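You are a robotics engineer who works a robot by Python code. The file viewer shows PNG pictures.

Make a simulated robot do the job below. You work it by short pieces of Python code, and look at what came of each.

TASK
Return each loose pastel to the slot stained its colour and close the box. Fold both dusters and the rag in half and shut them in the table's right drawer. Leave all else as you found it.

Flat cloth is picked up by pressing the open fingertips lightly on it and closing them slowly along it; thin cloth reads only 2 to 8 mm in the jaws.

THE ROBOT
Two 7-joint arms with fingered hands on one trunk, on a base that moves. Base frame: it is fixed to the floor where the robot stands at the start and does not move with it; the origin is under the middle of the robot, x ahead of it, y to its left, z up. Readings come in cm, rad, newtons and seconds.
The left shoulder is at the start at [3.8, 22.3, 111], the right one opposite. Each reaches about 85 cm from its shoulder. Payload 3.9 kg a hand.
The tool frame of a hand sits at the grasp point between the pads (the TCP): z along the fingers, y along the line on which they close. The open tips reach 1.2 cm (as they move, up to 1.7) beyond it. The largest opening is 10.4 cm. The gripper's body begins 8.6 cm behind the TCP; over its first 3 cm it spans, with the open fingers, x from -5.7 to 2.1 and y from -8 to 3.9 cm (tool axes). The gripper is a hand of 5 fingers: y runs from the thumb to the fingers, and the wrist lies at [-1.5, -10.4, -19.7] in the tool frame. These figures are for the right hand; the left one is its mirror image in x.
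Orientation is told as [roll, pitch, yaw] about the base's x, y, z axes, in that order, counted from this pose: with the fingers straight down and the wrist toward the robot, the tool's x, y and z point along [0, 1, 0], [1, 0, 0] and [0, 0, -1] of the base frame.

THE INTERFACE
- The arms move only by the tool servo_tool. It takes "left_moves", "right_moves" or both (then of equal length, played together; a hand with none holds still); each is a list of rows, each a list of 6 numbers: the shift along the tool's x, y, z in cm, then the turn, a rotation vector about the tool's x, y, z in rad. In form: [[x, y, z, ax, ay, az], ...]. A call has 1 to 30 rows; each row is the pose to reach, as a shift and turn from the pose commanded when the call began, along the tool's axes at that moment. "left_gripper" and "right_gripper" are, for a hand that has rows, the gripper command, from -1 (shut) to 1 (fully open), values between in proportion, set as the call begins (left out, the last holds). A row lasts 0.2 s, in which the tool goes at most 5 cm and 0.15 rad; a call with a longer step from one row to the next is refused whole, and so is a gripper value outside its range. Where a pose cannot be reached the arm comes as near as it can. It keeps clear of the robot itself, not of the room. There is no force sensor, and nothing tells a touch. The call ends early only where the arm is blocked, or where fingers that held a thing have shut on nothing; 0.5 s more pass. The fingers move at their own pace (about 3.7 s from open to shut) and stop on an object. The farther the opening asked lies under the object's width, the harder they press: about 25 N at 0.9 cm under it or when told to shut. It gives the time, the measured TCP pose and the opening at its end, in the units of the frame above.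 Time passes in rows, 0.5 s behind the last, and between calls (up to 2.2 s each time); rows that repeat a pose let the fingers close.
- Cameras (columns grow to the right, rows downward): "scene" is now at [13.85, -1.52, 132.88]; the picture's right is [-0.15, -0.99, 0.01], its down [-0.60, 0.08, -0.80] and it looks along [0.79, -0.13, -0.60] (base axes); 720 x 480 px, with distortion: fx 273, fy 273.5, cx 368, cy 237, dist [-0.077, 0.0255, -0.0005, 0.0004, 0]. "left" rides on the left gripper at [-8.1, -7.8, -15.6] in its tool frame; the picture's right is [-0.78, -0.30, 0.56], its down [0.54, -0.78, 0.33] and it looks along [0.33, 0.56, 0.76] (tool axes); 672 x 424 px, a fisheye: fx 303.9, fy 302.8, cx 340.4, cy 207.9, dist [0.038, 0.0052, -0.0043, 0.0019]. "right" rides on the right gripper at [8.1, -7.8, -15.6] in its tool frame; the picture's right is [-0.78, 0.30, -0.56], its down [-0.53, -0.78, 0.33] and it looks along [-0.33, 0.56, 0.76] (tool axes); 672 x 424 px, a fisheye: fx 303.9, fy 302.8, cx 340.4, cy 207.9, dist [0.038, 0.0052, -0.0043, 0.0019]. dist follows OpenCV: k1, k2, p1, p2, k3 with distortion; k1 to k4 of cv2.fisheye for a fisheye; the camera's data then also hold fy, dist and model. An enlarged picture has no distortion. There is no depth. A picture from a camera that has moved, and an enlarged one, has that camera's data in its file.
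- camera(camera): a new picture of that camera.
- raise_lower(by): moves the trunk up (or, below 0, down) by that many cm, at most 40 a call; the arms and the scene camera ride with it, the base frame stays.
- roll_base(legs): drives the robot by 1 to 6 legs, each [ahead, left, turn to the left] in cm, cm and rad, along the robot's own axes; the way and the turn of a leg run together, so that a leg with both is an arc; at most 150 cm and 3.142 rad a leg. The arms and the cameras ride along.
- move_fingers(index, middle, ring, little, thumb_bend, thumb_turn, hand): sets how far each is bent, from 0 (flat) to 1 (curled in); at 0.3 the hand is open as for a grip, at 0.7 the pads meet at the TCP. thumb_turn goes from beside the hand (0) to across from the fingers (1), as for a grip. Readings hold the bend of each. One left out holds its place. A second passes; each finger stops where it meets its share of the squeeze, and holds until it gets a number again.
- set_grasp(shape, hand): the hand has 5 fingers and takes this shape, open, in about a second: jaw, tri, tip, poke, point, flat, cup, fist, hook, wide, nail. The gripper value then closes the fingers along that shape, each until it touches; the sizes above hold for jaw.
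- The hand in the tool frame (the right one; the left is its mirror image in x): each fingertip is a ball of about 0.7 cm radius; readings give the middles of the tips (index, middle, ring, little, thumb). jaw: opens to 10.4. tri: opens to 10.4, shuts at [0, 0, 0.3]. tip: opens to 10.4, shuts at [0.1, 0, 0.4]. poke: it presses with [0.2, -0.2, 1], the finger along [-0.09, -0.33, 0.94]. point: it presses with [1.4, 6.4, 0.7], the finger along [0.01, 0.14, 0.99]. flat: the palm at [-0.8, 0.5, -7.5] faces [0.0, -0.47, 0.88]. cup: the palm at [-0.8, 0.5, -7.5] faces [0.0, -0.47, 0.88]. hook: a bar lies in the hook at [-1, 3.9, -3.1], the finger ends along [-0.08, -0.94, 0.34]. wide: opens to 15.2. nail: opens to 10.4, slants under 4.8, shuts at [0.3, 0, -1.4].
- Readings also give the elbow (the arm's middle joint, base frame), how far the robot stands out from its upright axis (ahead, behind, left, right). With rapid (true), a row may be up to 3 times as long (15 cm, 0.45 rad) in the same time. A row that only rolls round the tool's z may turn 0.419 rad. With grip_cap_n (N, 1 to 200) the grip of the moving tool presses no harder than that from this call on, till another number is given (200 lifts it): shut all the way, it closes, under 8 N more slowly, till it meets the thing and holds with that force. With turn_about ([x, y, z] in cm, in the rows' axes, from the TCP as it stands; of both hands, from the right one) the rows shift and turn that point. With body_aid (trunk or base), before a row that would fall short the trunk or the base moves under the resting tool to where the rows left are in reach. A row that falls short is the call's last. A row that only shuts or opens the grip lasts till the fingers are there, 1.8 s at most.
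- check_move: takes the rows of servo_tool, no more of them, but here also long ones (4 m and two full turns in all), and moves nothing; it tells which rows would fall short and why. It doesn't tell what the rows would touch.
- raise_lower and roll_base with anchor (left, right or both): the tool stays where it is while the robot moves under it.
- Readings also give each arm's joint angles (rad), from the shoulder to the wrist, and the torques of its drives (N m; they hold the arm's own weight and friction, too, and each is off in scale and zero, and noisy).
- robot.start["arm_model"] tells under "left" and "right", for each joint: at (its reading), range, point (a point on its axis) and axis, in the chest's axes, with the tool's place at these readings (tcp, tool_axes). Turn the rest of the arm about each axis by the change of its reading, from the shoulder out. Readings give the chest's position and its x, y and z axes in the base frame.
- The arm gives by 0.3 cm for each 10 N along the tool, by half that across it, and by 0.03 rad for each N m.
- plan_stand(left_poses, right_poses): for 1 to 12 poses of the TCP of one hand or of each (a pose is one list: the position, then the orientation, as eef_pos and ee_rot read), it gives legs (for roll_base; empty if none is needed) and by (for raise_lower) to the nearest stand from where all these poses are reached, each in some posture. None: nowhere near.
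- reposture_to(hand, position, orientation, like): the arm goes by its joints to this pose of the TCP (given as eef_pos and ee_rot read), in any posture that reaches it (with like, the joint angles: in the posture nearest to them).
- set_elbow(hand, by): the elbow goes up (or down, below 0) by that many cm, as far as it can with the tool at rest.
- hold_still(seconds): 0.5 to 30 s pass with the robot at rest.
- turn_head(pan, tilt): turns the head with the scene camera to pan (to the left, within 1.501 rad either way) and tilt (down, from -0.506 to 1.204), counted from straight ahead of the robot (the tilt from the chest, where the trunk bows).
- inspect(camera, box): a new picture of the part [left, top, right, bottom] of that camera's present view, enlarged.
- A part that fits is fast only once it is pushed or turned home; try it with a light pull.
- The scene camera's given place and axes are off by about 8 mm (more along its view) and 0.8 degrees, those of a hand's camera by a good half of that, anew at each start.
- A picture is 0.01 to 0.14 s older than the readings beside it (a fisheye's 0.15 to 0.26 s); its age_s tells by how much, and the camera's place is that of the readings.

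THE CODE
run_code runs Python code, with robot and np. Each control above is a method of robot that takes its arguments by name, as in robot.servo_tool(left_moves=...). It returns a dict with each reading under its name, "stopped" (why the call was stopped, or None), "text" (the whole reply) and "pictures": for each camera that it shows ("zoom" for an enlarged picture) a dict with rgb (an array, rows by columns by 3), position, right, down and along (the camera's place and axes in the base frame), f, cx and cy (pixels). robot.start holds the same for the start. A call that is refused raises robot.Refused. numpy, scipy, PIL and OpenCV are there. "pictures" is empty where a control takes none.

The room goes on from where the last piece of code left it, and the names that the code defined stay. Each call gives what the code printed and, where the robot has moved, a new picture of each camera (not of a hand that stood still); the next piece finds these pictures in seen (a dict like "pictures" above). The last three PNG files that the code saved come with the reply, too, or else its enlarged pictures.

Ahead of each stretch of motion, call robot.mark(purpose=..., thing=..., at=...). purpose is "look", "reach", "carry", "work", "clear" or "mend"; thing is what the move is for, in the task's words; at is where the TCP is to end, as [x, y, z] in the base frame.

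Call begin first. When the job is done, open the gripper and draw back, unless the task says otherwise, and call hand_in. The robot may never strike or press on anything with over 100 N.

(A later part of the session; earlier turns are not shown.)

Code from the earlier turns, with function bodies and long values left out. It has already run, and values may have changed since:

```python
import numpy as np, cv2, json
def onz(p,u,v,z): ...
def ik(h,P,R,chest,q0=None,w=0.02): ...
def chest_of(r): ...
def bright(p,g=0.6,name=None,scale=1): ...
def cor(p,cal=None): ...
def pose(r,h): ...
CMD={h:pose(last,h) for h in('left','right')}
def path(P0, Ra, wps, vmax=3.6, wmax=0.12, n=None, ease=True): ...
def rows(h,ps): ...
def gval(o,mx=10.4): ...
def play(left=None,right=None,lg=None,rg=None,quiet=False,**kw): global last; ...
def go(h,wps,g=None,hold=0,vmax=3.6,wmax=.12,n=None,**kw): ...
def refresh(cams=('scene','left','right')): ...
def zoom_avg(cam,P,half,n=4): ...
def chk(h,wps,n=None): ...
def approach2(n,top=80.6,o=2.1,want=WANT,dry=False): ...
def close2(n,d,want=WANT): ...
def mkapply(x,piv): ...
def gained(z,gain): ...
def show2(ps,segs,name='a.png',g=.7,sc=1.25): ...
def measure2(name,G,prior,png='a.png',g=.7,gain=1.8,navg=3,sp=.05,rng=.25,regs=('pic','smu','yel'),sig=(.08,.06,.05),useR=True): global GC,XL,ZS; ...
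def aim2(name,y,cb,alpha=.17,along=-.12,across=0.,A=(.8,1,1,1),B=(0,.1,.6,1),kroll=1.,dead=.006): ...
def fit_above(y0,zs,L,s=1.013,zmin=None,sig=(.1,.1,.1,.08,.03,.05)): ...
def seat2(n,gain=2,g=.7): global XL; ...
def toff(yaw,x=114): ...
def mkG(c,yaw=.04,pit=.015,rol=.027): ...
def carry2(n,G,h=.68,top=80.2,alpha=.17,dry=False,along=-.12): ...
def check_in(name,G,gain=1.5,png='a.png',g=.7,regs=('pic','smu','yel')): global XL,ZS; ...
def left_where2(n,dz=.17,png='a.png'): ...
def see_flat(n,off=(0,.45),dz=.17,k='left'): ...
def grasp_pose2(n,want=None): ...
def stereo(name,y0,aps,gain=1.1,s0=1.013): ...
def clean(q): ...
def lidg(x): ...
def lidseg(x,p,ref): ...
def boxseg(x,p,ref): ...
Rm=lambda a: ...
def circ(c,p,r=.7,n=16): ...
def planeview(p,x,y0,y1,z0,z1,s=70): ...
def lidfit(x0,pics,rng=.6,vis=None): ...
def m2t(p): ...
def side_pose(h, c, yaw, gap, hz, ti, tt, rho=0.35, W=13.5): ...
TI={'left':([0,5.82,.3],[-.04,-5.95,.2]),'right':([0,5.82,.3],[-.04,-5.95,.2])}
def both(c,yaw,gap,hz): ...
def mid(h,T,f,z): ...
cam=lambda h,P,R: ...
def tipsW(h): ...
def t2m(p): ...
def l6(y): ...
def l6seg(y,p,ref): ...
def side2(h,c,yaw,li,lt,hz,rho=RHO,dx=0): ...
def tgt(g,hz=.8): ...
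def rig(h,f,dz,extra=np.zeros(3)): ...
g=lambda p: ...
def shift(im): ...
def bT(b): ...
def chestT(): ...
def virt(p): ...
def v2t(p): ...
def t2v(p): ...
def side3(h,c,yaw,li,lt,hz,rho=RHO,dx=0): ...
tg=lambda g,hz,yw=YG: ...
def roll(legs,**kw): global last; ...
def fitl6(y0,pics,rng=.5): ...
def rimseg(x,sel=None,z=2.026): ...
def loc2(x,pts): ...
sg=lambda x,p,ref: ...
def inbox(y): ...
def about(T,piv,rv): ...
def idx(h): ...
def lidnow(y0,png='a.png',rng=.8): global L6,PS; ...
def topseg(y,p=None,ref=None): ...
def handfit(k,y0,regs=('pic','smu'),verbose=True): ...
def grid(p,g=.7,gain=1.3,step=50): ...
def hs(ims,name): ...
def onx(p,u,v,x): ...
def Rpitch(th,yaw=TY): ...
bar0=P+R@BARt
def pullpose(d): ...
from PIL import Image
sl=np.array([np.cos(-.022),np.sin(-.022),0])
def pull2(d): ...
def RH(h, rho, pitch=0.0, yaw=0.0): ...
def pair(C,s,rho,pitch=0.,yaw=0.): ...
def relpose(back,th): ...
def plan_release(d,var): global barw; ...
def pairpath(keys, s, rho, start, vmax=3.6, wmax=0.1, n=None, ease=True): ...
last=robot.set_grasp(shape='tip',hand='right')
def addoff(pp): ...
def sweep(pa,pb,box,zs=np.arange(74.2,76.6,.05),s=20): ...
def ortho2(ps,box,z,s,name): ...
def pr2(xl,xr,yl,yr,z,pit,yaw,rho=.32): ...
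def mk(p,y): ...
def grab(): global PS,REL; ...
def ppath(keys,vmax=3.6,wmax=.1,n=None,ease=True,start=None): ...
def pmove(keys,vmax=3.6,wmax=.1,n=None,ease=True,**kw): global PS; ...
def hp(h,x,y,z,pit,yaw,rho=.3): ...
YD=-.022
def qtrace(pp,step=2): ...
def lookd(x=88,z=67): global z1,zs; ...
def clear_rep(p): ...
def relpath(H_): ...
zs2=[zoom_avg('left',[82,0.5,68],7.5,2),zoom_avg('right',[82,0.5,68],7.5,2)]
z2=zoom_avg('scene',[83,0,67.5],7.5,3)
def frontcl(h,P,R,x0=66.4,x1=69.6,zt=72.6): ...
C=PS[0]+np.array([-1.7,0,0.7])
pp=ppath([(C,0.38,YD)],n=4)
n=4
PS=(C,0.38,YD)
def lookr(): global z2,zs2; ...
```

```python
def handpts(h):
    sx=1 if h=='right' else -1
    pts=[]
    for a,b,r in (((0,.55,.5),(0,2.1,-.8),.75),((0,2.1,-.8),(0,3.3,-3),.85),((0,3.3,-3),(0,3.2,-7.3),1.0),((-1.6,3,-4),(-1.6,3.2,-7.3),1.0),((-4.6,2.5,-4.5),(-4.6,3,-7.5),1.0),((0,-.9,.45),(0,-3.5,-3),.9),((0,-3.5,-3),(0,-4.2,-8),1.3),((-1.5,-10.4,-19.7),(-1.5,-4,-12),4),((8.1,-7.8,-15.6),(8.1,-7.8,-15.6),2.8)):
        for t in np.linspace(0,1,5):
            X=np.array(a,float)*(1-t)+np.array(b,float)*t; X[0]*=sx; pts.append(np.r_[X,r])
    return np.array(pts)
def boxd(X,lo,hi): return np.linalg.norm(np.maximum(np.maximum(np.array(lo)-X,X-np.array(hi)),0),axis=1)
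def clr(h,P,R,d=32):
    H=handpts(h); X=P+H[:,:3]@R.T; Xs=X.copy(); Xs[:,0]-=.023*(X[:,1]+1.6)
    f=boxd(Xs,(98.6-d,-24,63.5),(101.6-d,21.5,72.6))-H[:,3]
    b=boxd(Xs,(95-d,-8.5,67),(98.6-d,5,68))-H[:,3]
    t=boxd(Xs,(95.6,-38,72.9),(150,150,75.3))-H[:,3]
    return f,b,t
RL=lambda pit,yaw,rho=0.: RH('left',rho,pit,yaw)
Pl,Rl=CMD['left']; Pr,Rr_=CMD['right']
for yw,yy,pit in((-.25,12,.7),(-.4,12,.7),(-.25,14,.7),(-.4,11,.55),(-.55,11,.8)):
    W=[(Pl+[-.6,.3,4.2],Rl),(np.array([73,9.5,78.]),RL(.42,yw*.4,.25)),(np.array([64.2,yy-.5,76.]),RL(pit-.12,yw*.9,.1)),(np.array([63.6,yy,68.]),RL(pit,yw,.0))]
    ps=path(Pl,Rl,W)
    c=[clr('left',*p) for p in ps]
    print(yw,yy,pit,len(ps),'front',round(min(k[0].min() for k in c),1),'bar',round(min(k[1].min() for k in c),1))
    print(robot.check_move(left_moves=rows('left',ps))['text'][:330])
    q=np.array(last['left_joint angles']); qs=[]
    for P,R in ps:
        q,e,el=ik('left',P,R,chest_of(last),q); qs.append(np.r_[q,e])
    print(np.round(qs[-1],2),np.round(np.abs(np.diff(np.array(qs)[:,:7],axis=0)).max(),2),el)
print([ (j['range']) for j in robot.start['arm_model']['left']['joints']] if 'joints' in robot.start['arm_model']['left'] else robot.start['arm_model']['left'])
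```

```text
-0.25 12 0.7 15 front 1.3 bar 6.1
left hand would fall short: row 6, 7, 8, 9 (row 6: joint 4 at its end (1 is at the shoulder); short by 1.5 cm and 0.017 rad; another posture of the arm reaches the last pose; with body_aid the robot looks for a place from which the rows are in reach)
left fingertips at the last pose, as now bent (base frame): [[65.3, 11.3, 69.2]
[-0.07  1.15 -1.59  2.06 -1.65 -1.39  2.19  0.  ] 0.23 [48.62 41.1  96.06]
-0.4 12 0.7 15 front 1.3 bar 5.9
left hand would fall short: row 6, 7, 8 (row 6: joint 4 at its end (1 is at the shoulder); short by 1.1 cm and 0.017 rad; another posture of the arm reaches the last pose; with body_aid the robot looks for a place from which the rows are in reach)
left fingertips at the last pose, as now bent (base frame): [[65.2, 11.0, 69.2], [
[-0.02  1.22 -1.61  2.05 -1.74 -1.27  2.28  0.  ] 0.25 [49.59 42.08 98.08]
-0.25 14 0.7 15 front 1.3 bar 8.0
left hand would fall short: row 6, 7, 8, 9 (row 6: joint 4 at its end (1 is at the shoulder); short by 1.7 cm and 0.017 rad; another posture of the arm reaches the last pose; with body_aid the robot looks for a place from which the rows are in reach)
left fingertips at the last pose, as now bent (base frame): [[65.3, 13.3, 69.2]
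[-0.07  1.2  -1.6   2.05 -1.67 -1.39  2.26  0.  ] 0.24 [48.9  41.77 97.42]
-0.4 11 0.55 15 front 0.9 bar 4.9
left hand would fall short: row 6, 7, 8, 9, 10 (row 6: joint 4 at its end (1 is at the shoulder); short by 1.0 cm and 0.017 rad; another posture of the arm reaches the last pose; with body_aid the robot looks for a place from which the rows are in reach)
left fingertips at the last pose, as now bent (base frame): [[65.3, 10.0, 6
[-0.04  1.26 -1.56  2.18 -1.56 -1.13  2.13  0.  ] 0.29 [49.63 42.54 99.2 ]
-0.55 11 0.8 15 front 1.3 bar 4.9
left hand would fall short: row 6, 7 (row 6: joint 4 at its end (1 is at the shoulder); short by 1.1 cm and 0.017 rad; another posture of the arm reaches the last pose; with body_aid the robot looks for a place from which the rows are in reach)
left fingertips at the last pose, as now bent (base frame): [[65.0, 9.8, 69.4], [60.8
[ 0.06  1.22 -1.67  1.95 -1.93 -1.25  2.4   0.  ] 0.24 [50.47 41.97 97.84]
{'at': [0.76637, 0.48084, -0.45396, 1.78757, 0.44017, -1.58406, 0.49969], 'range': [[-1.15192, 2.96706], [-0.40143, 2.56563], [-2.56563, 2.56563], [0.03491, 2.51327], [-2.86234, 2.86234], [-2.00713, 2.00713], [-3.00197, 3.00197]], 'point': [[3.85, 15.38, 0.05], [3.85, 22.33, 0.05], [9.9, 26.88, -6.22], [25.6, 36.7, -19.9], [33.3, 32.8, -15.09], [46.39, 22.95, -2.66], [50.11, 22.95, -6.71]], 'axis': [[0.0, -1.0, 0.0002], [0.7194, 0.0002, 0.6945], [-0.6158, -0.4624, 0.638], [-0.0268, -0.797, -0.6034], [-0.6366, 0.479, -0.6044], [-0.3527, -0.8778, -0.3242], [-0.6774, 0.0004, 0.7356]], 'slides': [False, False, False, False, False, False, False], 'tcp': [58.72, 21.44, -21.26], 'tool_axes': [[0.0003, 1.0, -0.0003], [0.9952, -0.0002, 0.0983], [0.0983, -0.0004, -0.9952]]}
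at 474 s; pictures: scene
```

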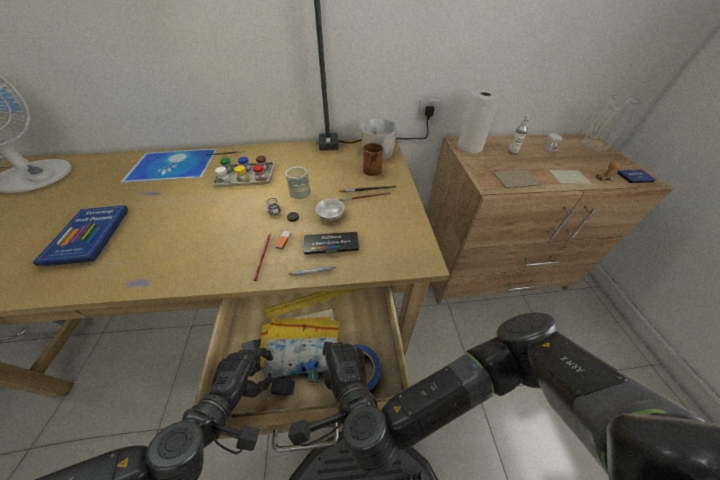

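```python
def qrep(h,ps,q=None):
    q=np.array(last[h+'_joint angles']) if q is None else q; qs=[]
    for P,R in ps:
        q,e,el=ik(h,P,R,chest_of(last),q); qs.append(np.r_[q,e])
    qs=np.array(qs); print(h,'qmin',qs.min(0).round(2),'qmax',qs.max(0).round(2),'dq',np.abs(np.diff(qs[:,:7],axis=0)).max().round(2)); return q
yw,yy,pit=-.4,11.5,.85
W=[(Pl+[-.4,.2,4.0],RL(.48,-.05,.3)),(np.array([73.5,9,77.6]),RL(.75,-.2,.2)),(np.array([65.2,yy-.5,76.3]),RL(.85,-.36,.08)),(np.array([63.9,yy,68.]),RL(pit,yw,.0))]
psL=path(Pl,Rl,W)
c=[clr('left',*p) for p in psL]
print(len(psL),'front',[round(k[0].min(),1) for k in c],'bar',round(min(k[1].min() for k in c),1))
print(robot.check_move(left_moves=rows('left',psL))['text'][:330]); q=qrep('left',psL)
def pushpose(d):
    u=np.clip((32-d)/27,0,1); s=u*u*(3-2*u)
    R=RL(.85+.5*s,-.4+.28*s,0)
    tip=np.array([98.6-d+.023*13,11.0+.022*(d-32),68.3-1.2*s])   # where the index ball's front touches
    return (tip-np.array([.72,0,0])-R@np.array([0,.53,.54]),R)
for d in(32,24,16,8,4,0):
    P,R=pushpose(d); f,b,t=clr('left',P,R,d); print(d,P.round(1),'front',f.min().round(2),f.argmin(),np.sort(f[10:])[0].round(1),'bar',b.min().round(1),'table',t.min().round(1),t.argmin())
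pu=[pushpose(d) for d in np.linspace(32,0,13)]
qrep('left',pu,q)
print(robot.check_move(left_moves=rows('left',psL+pu))['text'][:330])
# right hand
WR=[(Pr+[-.4,-.2,4.2],RH('right',.33,.45,-.03)),(np.array([76,-11,79.5]),RH('right',.33,.7,.05)),(np.array([72,-28,84.]),RH('right',.25,.95,.1))]
psR=path(Pr,Rr_,WR,n=len(psL)); c=[clr('right',*p) for p in psR]; print('R front',[round(k[0].min(),1) for k in c]); qrep('right',psR)
print(robot.check_move(left_moves=rows('left',psL),right_moves=rows('right',psR))['text'][:330])
```

```text
15 front [np.float64(2.3), np.float64(2.8), np.float64(3.2), np.float64(3.4), np.float64(3.3), np.float64(3.3), np.float64(3.4), np.float64(2.9), np.float64(2.5), np.float64(2.5), np.float64(2.0), np.float64(1.3), np.float64(1.4), np.float64(1.4), np.float64(1.4)] bar 5.5
every row is in reach
left fingertips at the last pose, as now bent (base frame): [[65.3, 10.6, 69.5], [60.6, 13.5, 71.0], [60.4, 15.4, 71.3], [60.3, 16.6, 71.6], [62.5, 11.8, 66.2]]
left qmin [-0.1   1.14 -1.53  1.92 -1.89 -1.36  2.03  0.  ] qmax [ 0.27  1.36 -1.28  2.37 -0.77 -0.85  2.36  0.  ] dq 0.2
32 [65.5 11.3 68.3] front -0.17 5 0.4 bar 5.3 table 28.9 5
24 [73.5 11.1 67.9] front -0.02 0 0.7 bar 5.1 table 21.2 5
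16 [81.5 10.8 67.3] front -0.02 0 0.4 bar 4.9 table 13.9 5
8 [89.5 10.6 66.8] front -0.02 0 0.2 bar 4.7 table 6.8 5
4 [93.5 10.5 66.7] front -0.02 0 0.2 bar 4.6 table 3.9 6
0 [97.5 10.4 66.7] front -0.02 0 0.2 bar 4.6 table 1.4 10
left qmin [-0.07  0.54 -1.51  1.03 -1.87 -1.44  2.36  0.  ] qmax [ 0.43  1.15 -1.27  1.94 -1.81 -1.27  2.72  0.  ] dq 0.11
every row is in reach
left fingertips at the last pose, as now bent (base frame): [[98.2, 10.2, 68.8], [92.8, 11.7, 67.5], [92.0, 13.4, 67.3], [91.6, 14.6, 67.3], [97.1, 10.3, 64.4]]
R front [np.float64(2.1), np.float64(2.8), np.float64(3.3), np.float64(3.8), np.float64(4.3), np.float64(5.0), np.float64(5.8), np.float64(6.5), np.float64(7.2), np.float64(7.9), np.float64(8.4), np.float64(8.7), np.float64(9.1), np.float64(9.7), np.float64(10.2)]
right qmin [ 0.88  0.31 -2.41  2.01 -1.55 -1.76  1.95  0.  ] qmax [ 1.03  1.16 -1.93  2.46 -0.44 -1.51  2.15  0.02] dq 0.15
every row is in reach
left fingertips at the last pose, as now bent (base frame): [[65.3, 10.6, 69.5], [60.6, 13.5, 71.0], [60.4, 15.4, 71.3], [60.3, 16.6, 71.6], [62.5, 11.8, 66.2]]
right fingertips at the last pose, as now bent (base frame): [[73.3, -27.8, 85.9], [68.2, -30.3, 86.6], [67.8, -32.3, 86.6], [67.7, -33.6, 86.7], [
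at 474 s; pictures: scene
```

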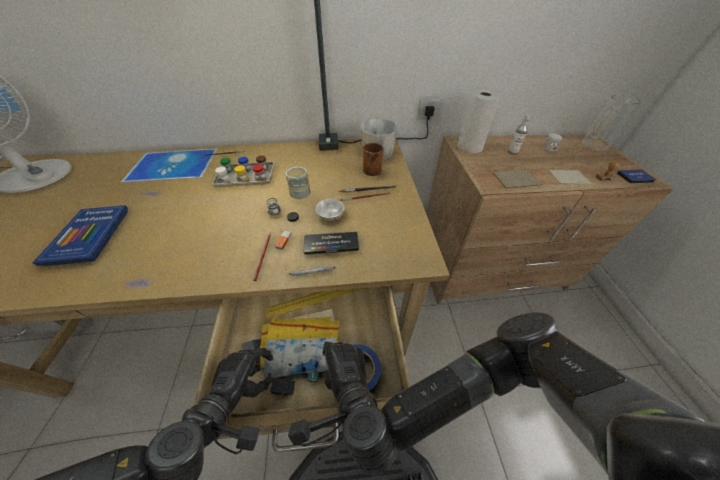

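```python
WR=[(Pr+[-.2,-.2,4.4],RH('right',.33,.45,-.03)),(np.array([77,-11,80.]),RH('right',.33,.72,.05)),(np.array([72,-30,82.5]),RH('right',.25,1.0,.1))]
psR=path(Pr,Rr_,WR,n=len(psL)); qrep('right',psR)
robot.mark(purpose='reach',thing="table's right drawer",at=[63.9,11.5,68])
play(left=psL,right=psR,lg=-1,rg=1,grip_cap_n=20)
refresh()
z2=zoom_avg('scene',[84,0,67],14,3); Image.fromarray(bright(z2,.7,scale=2)).save('b.png')
print(last['left_fingertips'])
```

```text
right qmin [ 0.88  0.31 -2.52  2.01 -1.6  -1.73  1.95  0.  ] qmax [ 1.06  1.14 -1.93  2.39 -0.44 -1.56  2.25  0.  ] dq 0.13
left at [63.64 11.19 68.13] rpy [-0.003, -0.848, -0.393] err [-0.26 -0.31  0.13] [-0.001, 0.003, 0.005] open 0.0 elb [47.9, 40.8, 96.0] t 477.1
right at [ 71.67 -30.1   82.84] rpy [0.26, -0.99, 0.091] err [-0.33 -0.1   0.34] [0.004, 0.01, -0.001] open 10.4 elb [52.9, -63.8, 101.1] t 477.1
[[-0.3, 0.21, 0.4], [0.93, -0.27, -4.88], [2.46, -0.53, -5.8], [3.75, -0.78, -6.37], [0.14, -0.92, 0.28]]
at 480 s; pictures: scene, right, left, b.png
```

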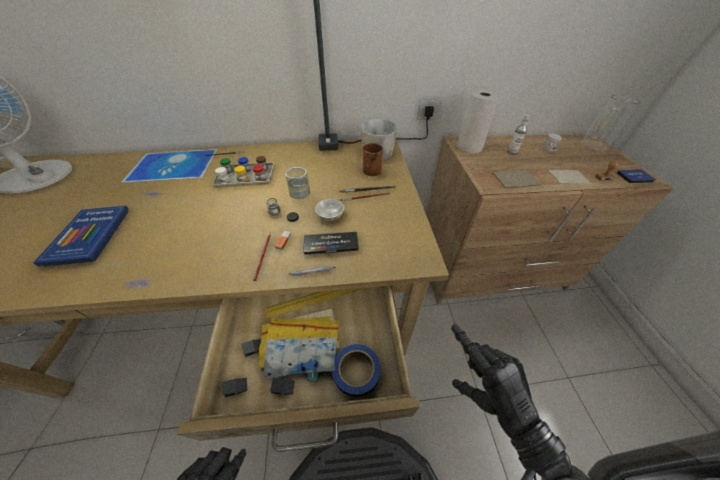

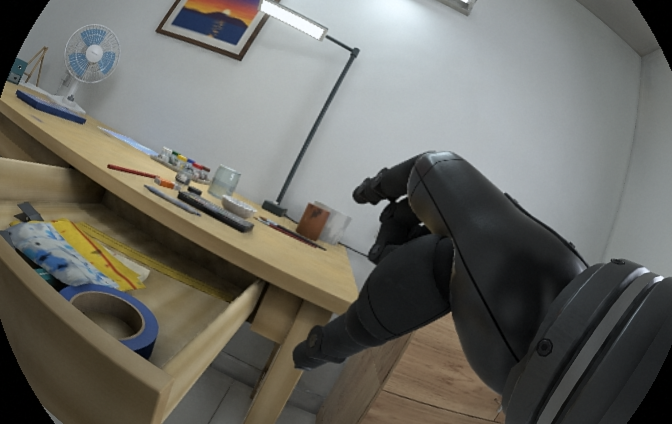

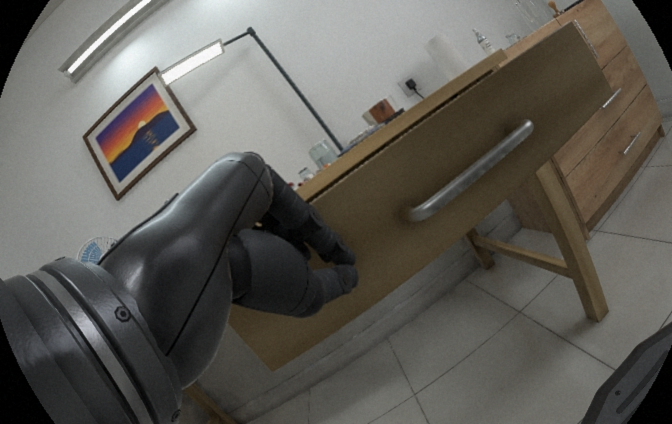

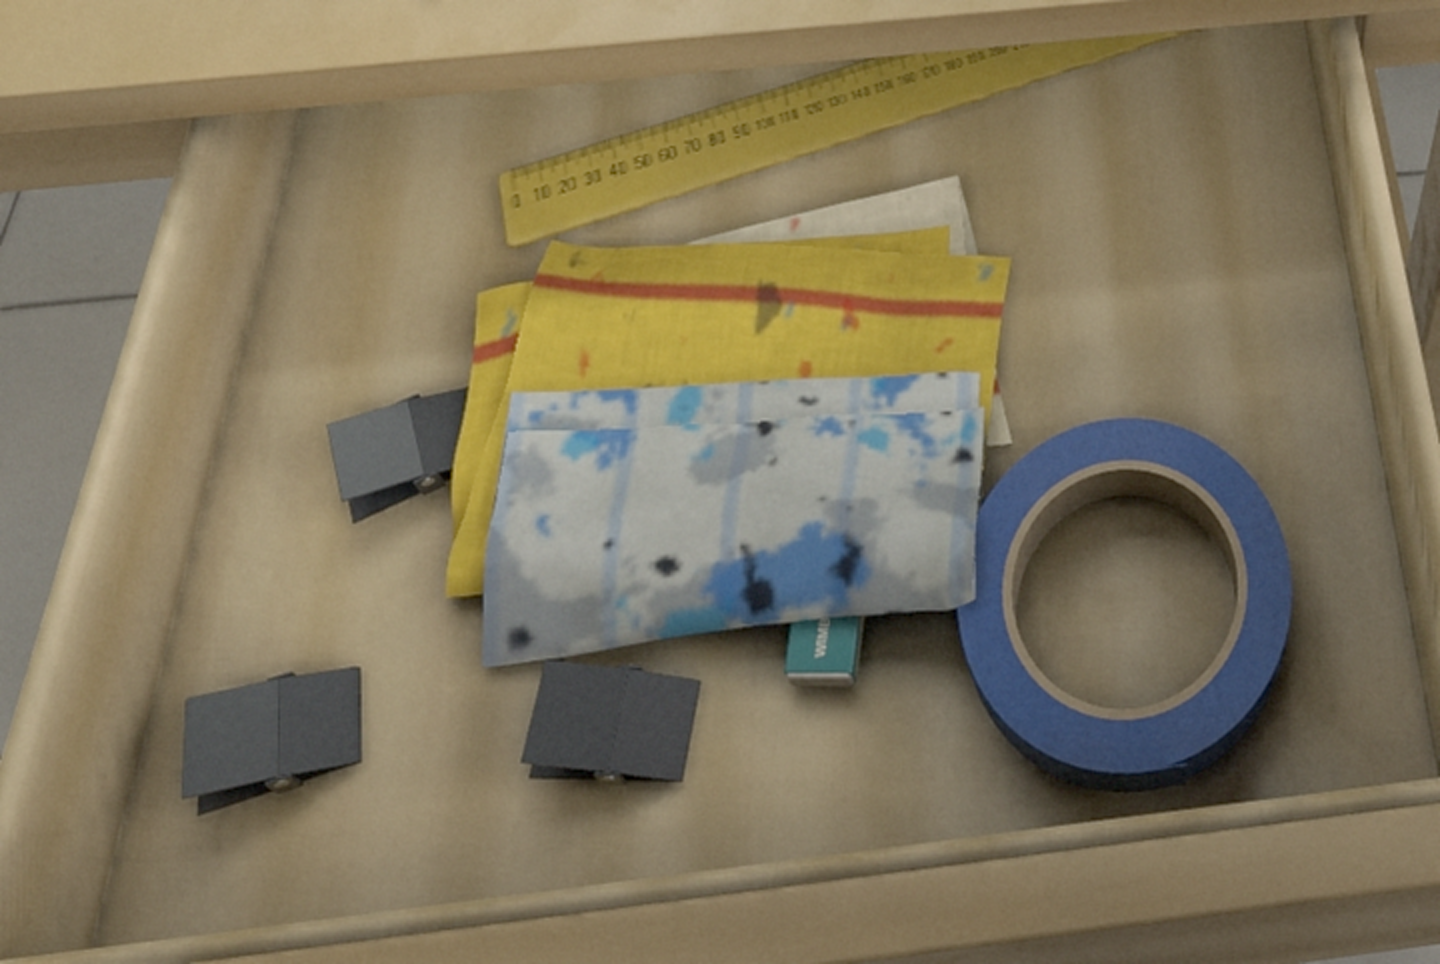

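```python
zr=zoom_avg('right',[83,0,66],10,3); Image.fromarray(bright(zr,.7,scale=2)).save('a.png')
print(zr['rgb'].shape)
Sz=cor(z2)
for nm,p,z in [('rag far-bottom L',(513,393),65.8),('rag far-top L',(507,431),66),('rag far-bottom R',(979,373),65.5),('rag far-top R',(983,408),65.7),('crease L',(484,667),65),('crease R',(975,600),67),('Y top L',(551,240),65),('Y bot L',(478,293),64.8),('Y top R',(1010,258),64.8),('Y bot R',(948,227),64.6)]:
    print(nm,onz(Sz,p[0]/2,p[1]/2,z))
```

```text
(672, 672, 3)
rag far-bottom L [87.55  8.31 65.8 ]
rag far-top L [86.09  8.31 66.  ]
rag far-bottom R [86.21 -8.33 65.5 ]
rag far-top R [84.81 -8.41 65.7 ]
crease L [78.66  8.44 65.  ]
crease R [77.94 -7.84 67.  ]
Y top L [93.85  7.79 65.  ]
Y bot L [92.11 10.36 64.8 ]
Y top R [90.89 -9.73 64.8 ]
Y bot R [92.61 -7.4  64.6 ]
at 480 s; pictures: a.png
```

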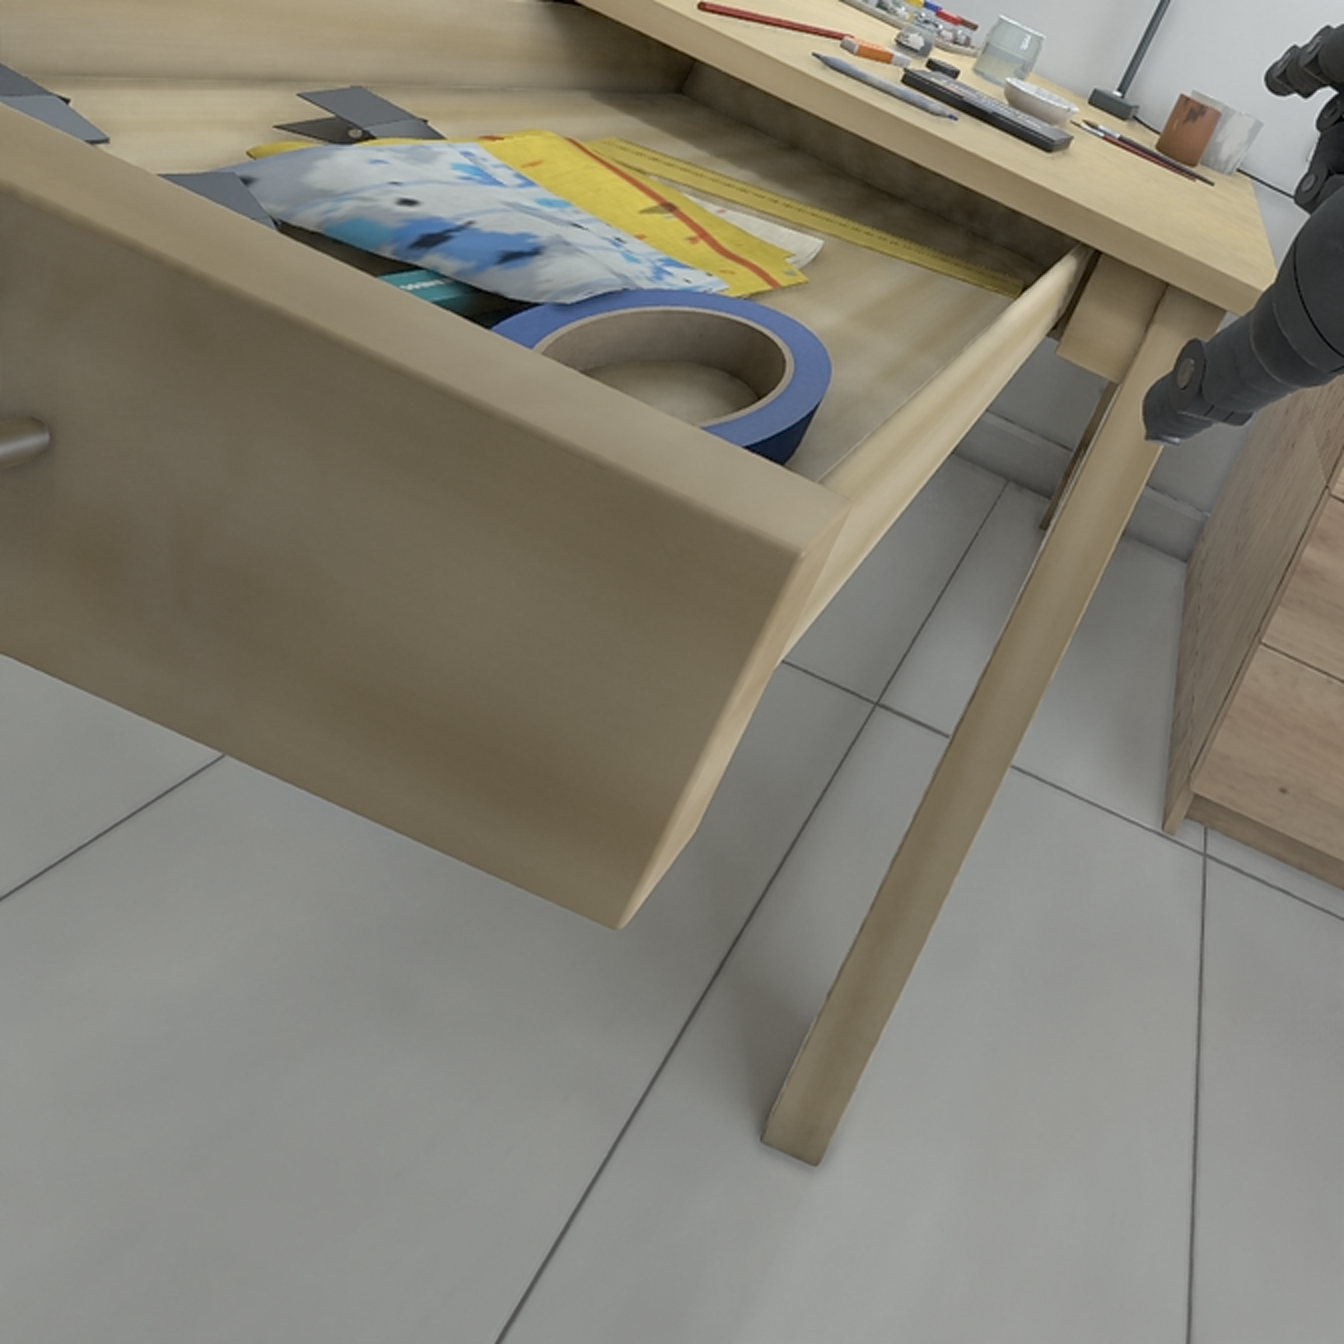

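```python
def pushpose(d):
    u=np.clip((32-d)/27,0,1); s=u*u*(3-2*u)
    R=RL(.85+.52*s,-.4+.28*s,0)
    tip=np.array([98.6-d+.023*13,11.0+.022*(d-32),68.3-1.3*s])
    return (tip-np.array([.72,0,0])-R@np.array([-.3,.21,.4]),R)
N=24; t=np.arange(1,N+1)/N; e=.12*t+.88*(1-np.cos(np.pi*t))/2
d0=32+(pushpose(32)[0][0]-CMD['left'][0][0]); ds=d0+(-0.7-d0)*e
off=CMD['left'][0]-pushpose(d0)[0]; print(d0,off,ds.round(1))
pu=[(pushpose(d)[0]+off*max(0,1-i/4),pushpose(d)[1]) for i,d in enumerate(ds,1)]
print([round(clr('left',*p,max(d,0))[2].min(),1) for p,d in zip(pu,ds)][-6:], pu[-1][0])
ck=robot.check_move(left_moves=rows('left',pu))['text']; print(ck[:200])
if ck.startswith('every row'):
    robot.mark(purpose='work',thing="table's right drawer",at=[float(v) for v in pu[-1][0].round(1)])
    play(left=pu)
    print(last['left_fingertips'],last['left_joint torques'],tipsW('left'))
    refresh()
    zr=zoom_avg('right',[98,-12,68],18,2); zl=zoom_avg('left',[98,0,68],16,2); hs([bright(zl,.7),bright(zr,.7)],'a.png')
    z2=zoom_avg('scene',[97,5,69],22,3); Image.fromarray(bright(z2,.7,scale=2)).save('b.png')
```

```text
33.991379678200694 [ 0.    0.01 -0.41] [33.7 33.1 32.3 31.3 30.  28.5 26.8 25.  23.  20.9 18.8 16.6 14.5 12.3 10.3  8.3  6.5  4.8  3.3  2.   1.   0.2 -0.4 -0.7]
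[np.float64(3.2), np.float64(2.3), np.float64(1.6), np.float64(1.3), np.float64(1.2), np.float64(1.1)] [98.48 10.63 66.87]
every row is in reach
left fingertips at the last pose, as now bent (base frame): [[98.7, 10.2, 67.0], [93.6, 12.0, 67.6], [92.8, 13.7, 67.5], [92.3, 15.0, 67.4], [98.3, 10.7, 66.0]]
left at [97.8  10.29 67.11] rpy [-0.01, -1.374, -0.11] err [-0.68 -0.34  0.24] [-0.002, -0.004, 0.0] open 0.78 elb [60.8, 26.1, 83.6] t 484.9
[[-0.4, 0.28, 0.16], [0.88, -0.36, -5.41], [2.52, -0.53, -6.11], [3.71, -0.67, -6.63], [0.22, -0.89, 0.04]] [12.38, 5.54, 4.84, 1.91, 0.9, 0.12, -0.21] [[97.96  9.87 67.35]
 [92.57 11.81 67.81]
 [92.05 13.52 67.78]
 [91.66 14.77 67.74]
 [97.69 10.52 66.23]]
at 485 s; pictures: scene, left, a.png, b.png
```

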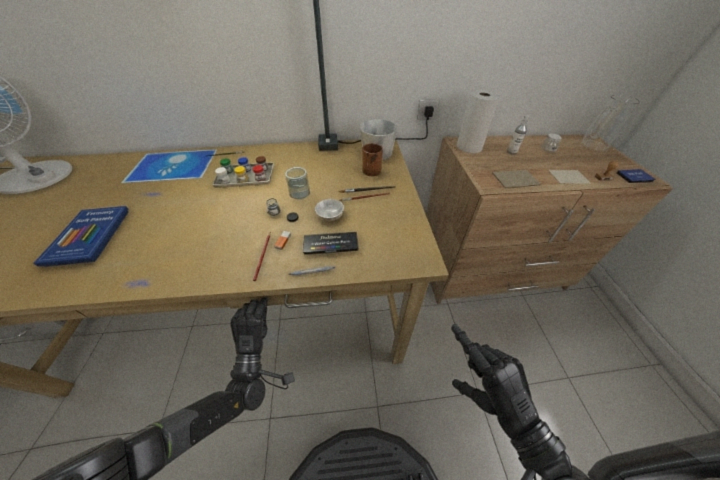

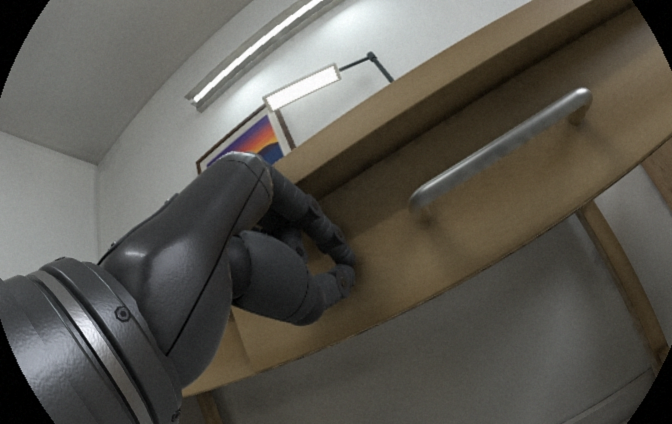

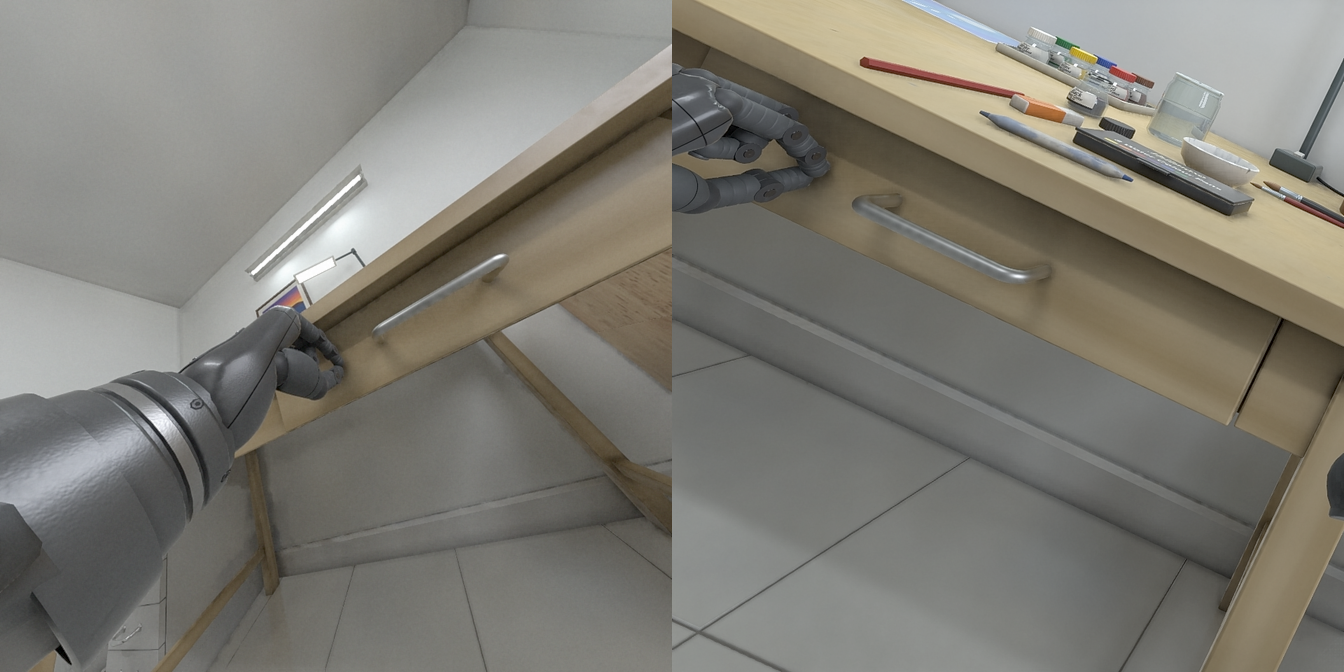

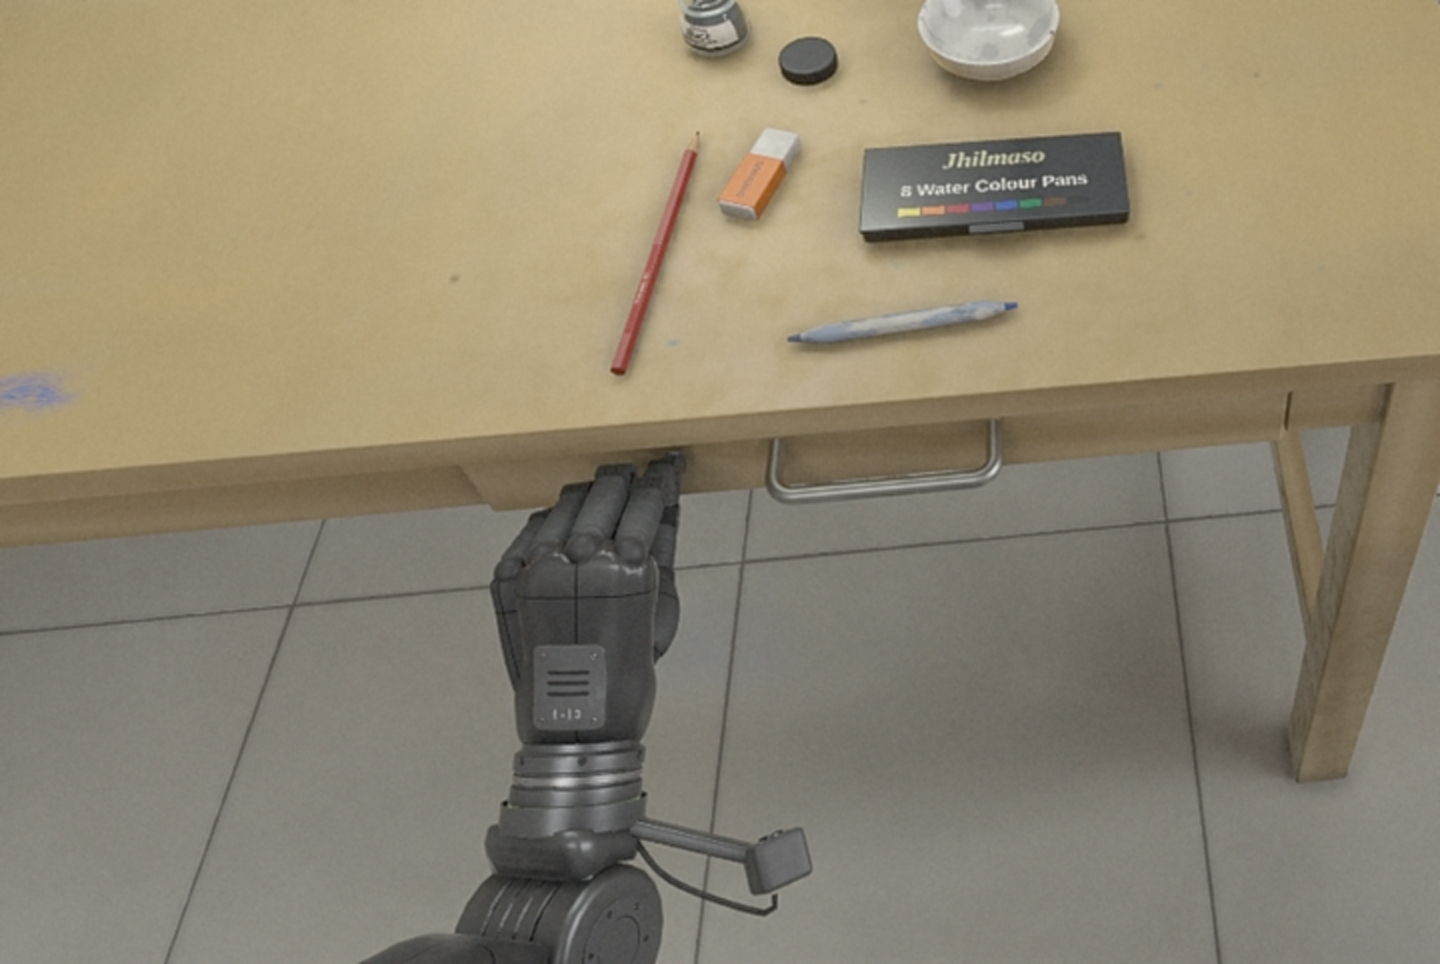

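```python
print(bar0)
za=zoom_avg('right',[98.3,-24.5,67],5,3); zb=zoom_avg('left',[99,22,65],5,3)
hs([bright(zb,.7),bright(za,.7)],'a.png')
zc=zoom_avg('right',[96,-1.6,67.5],8,2); zd=zoom_avg('left',[96,-1.6,67.5],6,2)
def mark(p,pts):
    im=np.array(bright(p,.7)).copy(); q=cor(p)
    for P in pts:
        d=np.array(P)-q['position']; u=q['cx']+q['f']*(d@q['right'])/(d@q['along']); v=q['cy']+q['f']*(d@q['down'])/(d@q['along'])
        cv2.circle(im,(int(round(u)),int(round(v))),3,(255,0,0),-1)
    return im
import cv2
uy=np.array([-sl[1],sl[0],0])
pts=[bar0+uy*s for s in(-4,-2,0,2,4)]
hs([mark(zd,pts),mark(zc,pts)],'b.png')
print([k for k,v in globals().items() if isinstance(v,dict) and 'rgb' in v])
```

```text
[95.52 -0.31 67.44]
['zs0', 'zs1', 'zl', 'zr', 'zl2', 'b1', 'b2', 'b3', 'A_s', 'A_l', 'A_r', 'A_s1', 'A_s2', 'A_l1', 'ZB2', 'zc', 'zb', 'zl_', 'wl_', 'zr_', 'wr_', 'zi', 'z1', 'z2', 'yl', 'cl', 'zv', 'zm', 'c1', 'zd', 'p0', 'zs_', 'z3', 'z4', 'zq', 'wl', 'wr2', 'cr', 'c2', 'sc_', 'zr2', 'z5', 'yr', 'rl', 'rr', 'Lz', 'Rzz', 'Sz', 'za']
at 485 s; pictures: a.png, b.png
```

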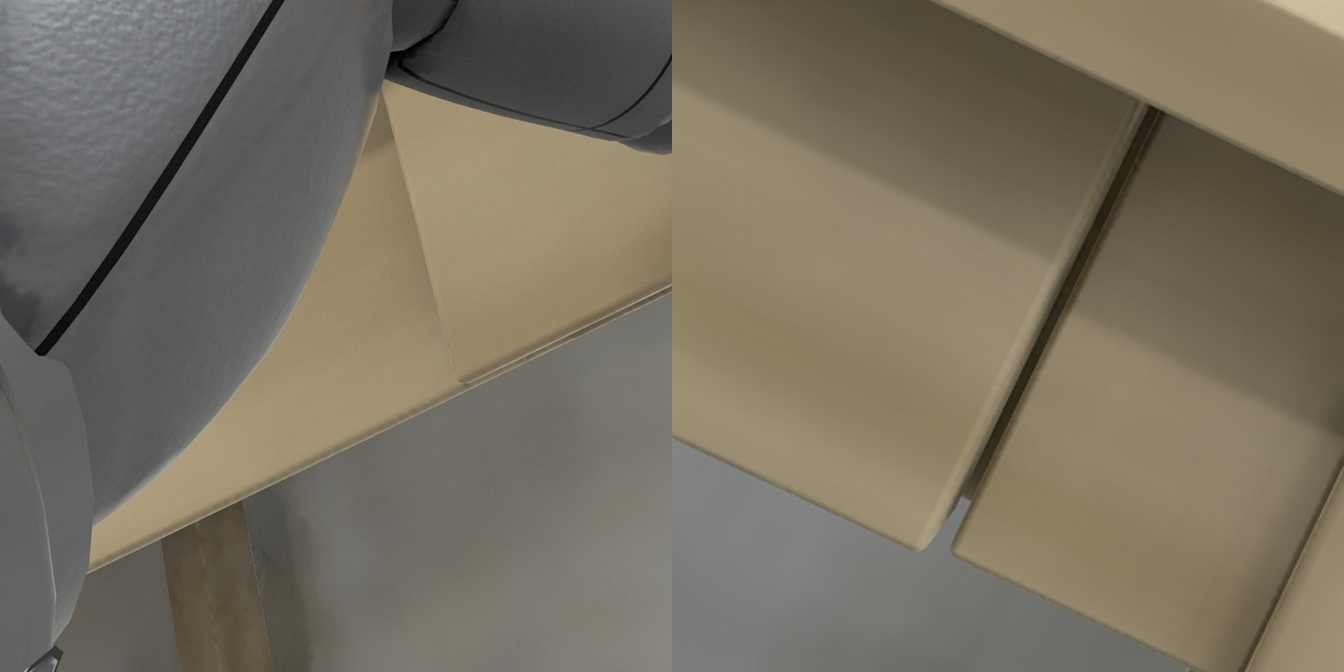

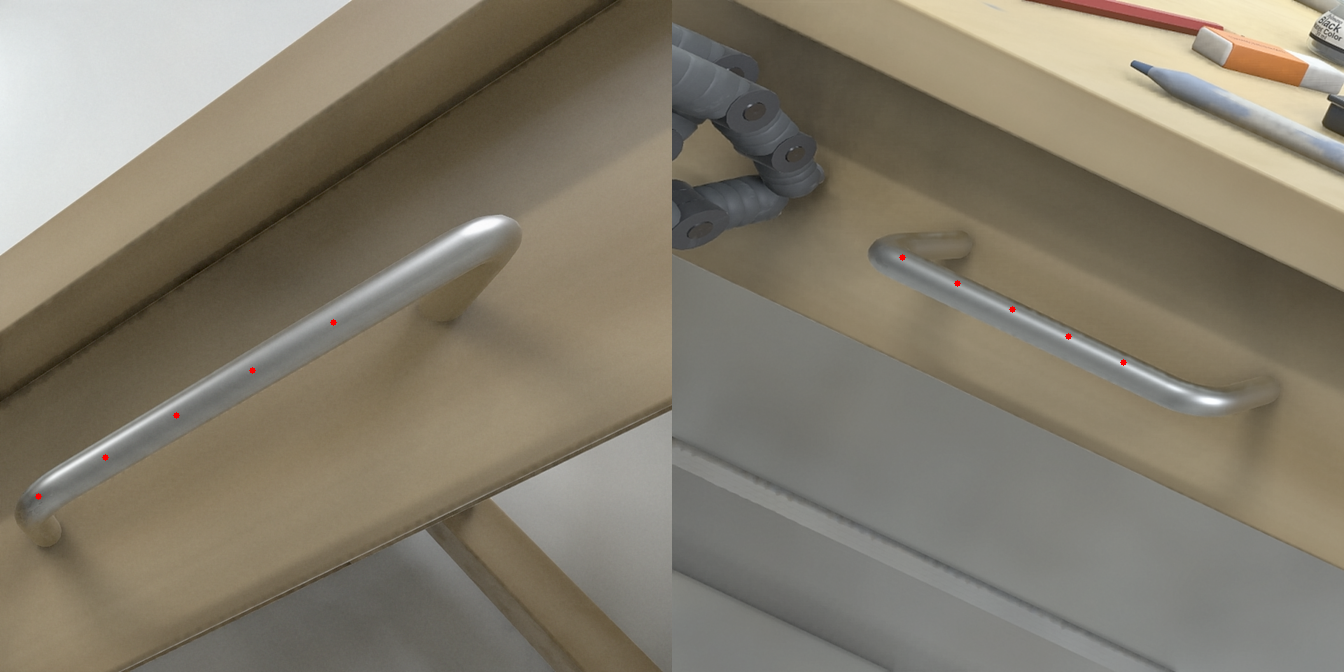

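```python
za0=za
P,R=CMD['left']; Pe=P+sl*0.65+np.array([0,0,-.1])
robot.mark(purpose='work',thing="table's right drawer",at=[float(v) for v in Pe.round(1)])
go('left',[(Pe,R)],n=3)
print(last['left_fingertips'],last['left_joint torques'],tipsW('left')[0])
refresh()
za=zoom_avg('right',[98.3,-24.5,67],5,3); hs([bright(za0,.7),bright(za,.7)],'a.png')
```

```text
left at [98.34 10.29 67.02] rpy [-0.012, -1.375, -0.11] err [-0.79 -0.33  0.25] [-0.003, -0.005, -0.002] open 0.65 elb [61.2, 25.7, 83.5] t 486.3
[[-0.4, 0.28, 0.16], [0.88, -0.36, -5.41], [2.52, -0.53, -6.11], [3.71, -0.67, -6.63], [0.22, -0.89, 0.04]] [13.31, 6.33, 5.51, 1.16, 1.09, 0.48, -0.26] [98.5   9.87 67.26]
at 488 s; pictures: scene, left, a.png
```

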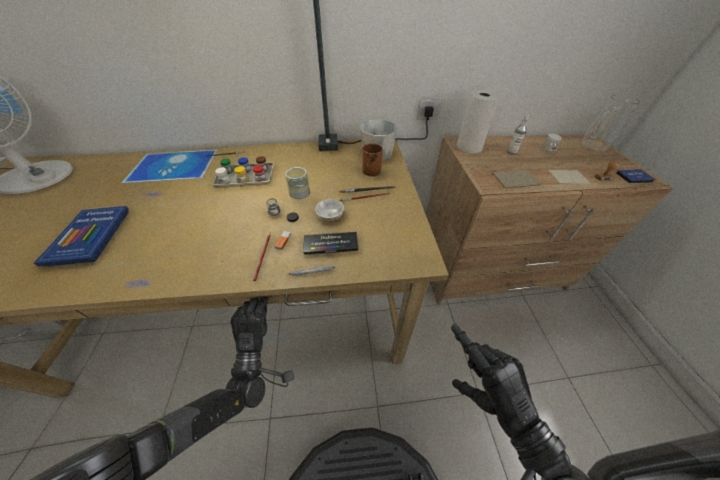

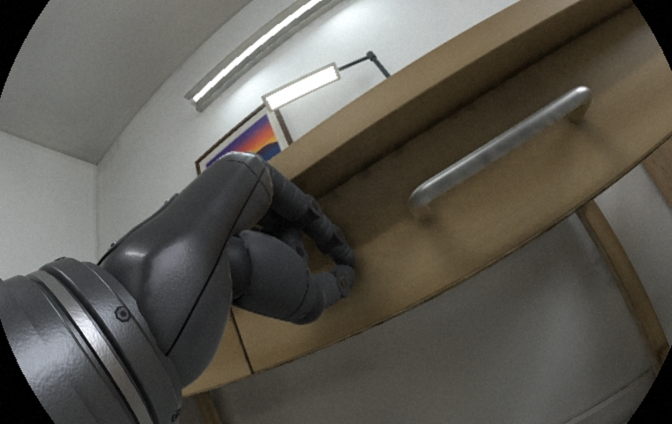

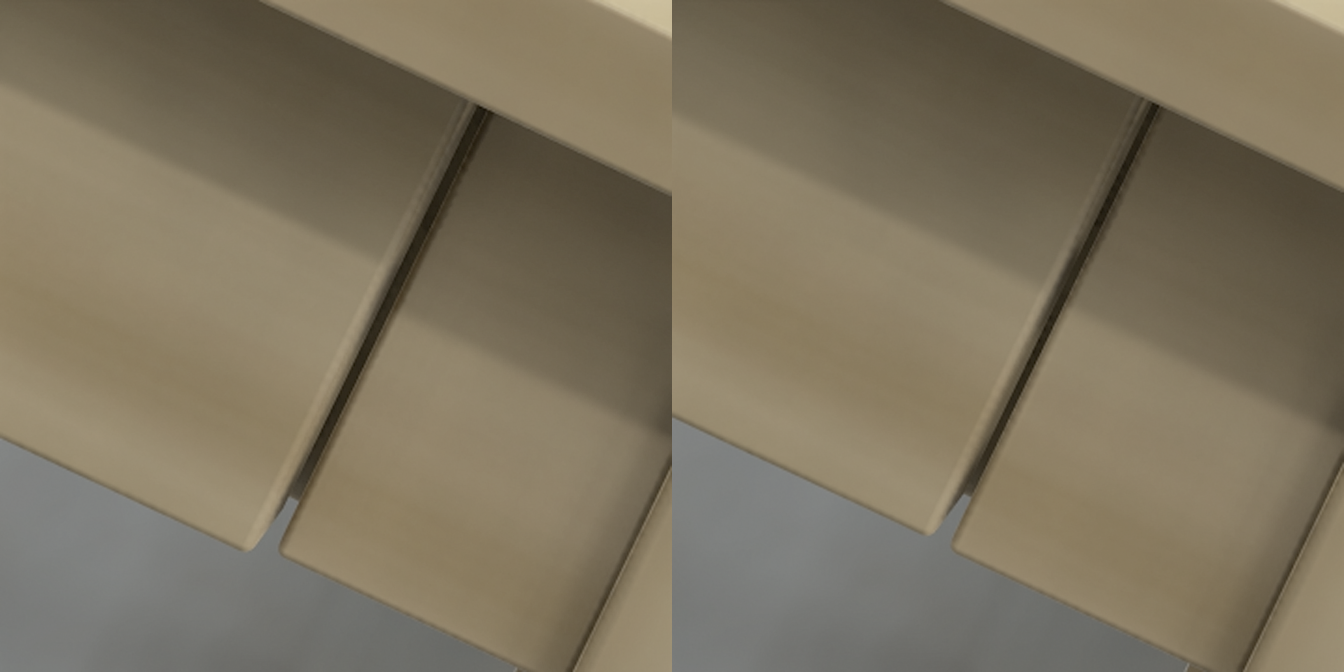

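```python
P,R=CMD['left']
W=[(P-sl*7+[0,.3,0],R),(np.array([76,20,76.]),RL(1.1,-.15,.15))]
print(chk('left',W)[:120])
robot.mark(purpose='clear',thing="table's right drawer",at=[76,20,76])
go('left',W,g=1,vmax=4.2)
refresh()
za2=zoom_avg('right',[98.3,-24.5,67],5,3); zb2=zoom_avg('scene',[120.6,62.3,77],16,4)
Image.fromarray(bright(zb2,.8,scale=2)).save('b.png')
hs([bright(za,.7),bright(za2,.7)],'a.png')
Image.fromarray(np.asarray(robot.start['pictures']['scene']['rgb'])).resize((1440,960)).save('c.png')
```

```text
every row is in reach
left fingertips at the last pose, as now bent (base frame): [[75.9, 19.4, 76.1], [71.3, 22.2, 78.2
left at [75.76 19.87 76.07] rpy [-0.152, -1.1, -0.14] err [-0.24 -0.13  0.07] [-0.001, 0.0, 0.008] open 9.86 elb [51.0, 43.0, 101.2] t 491.4
at 491 s; pictures: scene, left, b.png, a.png, c.png
```

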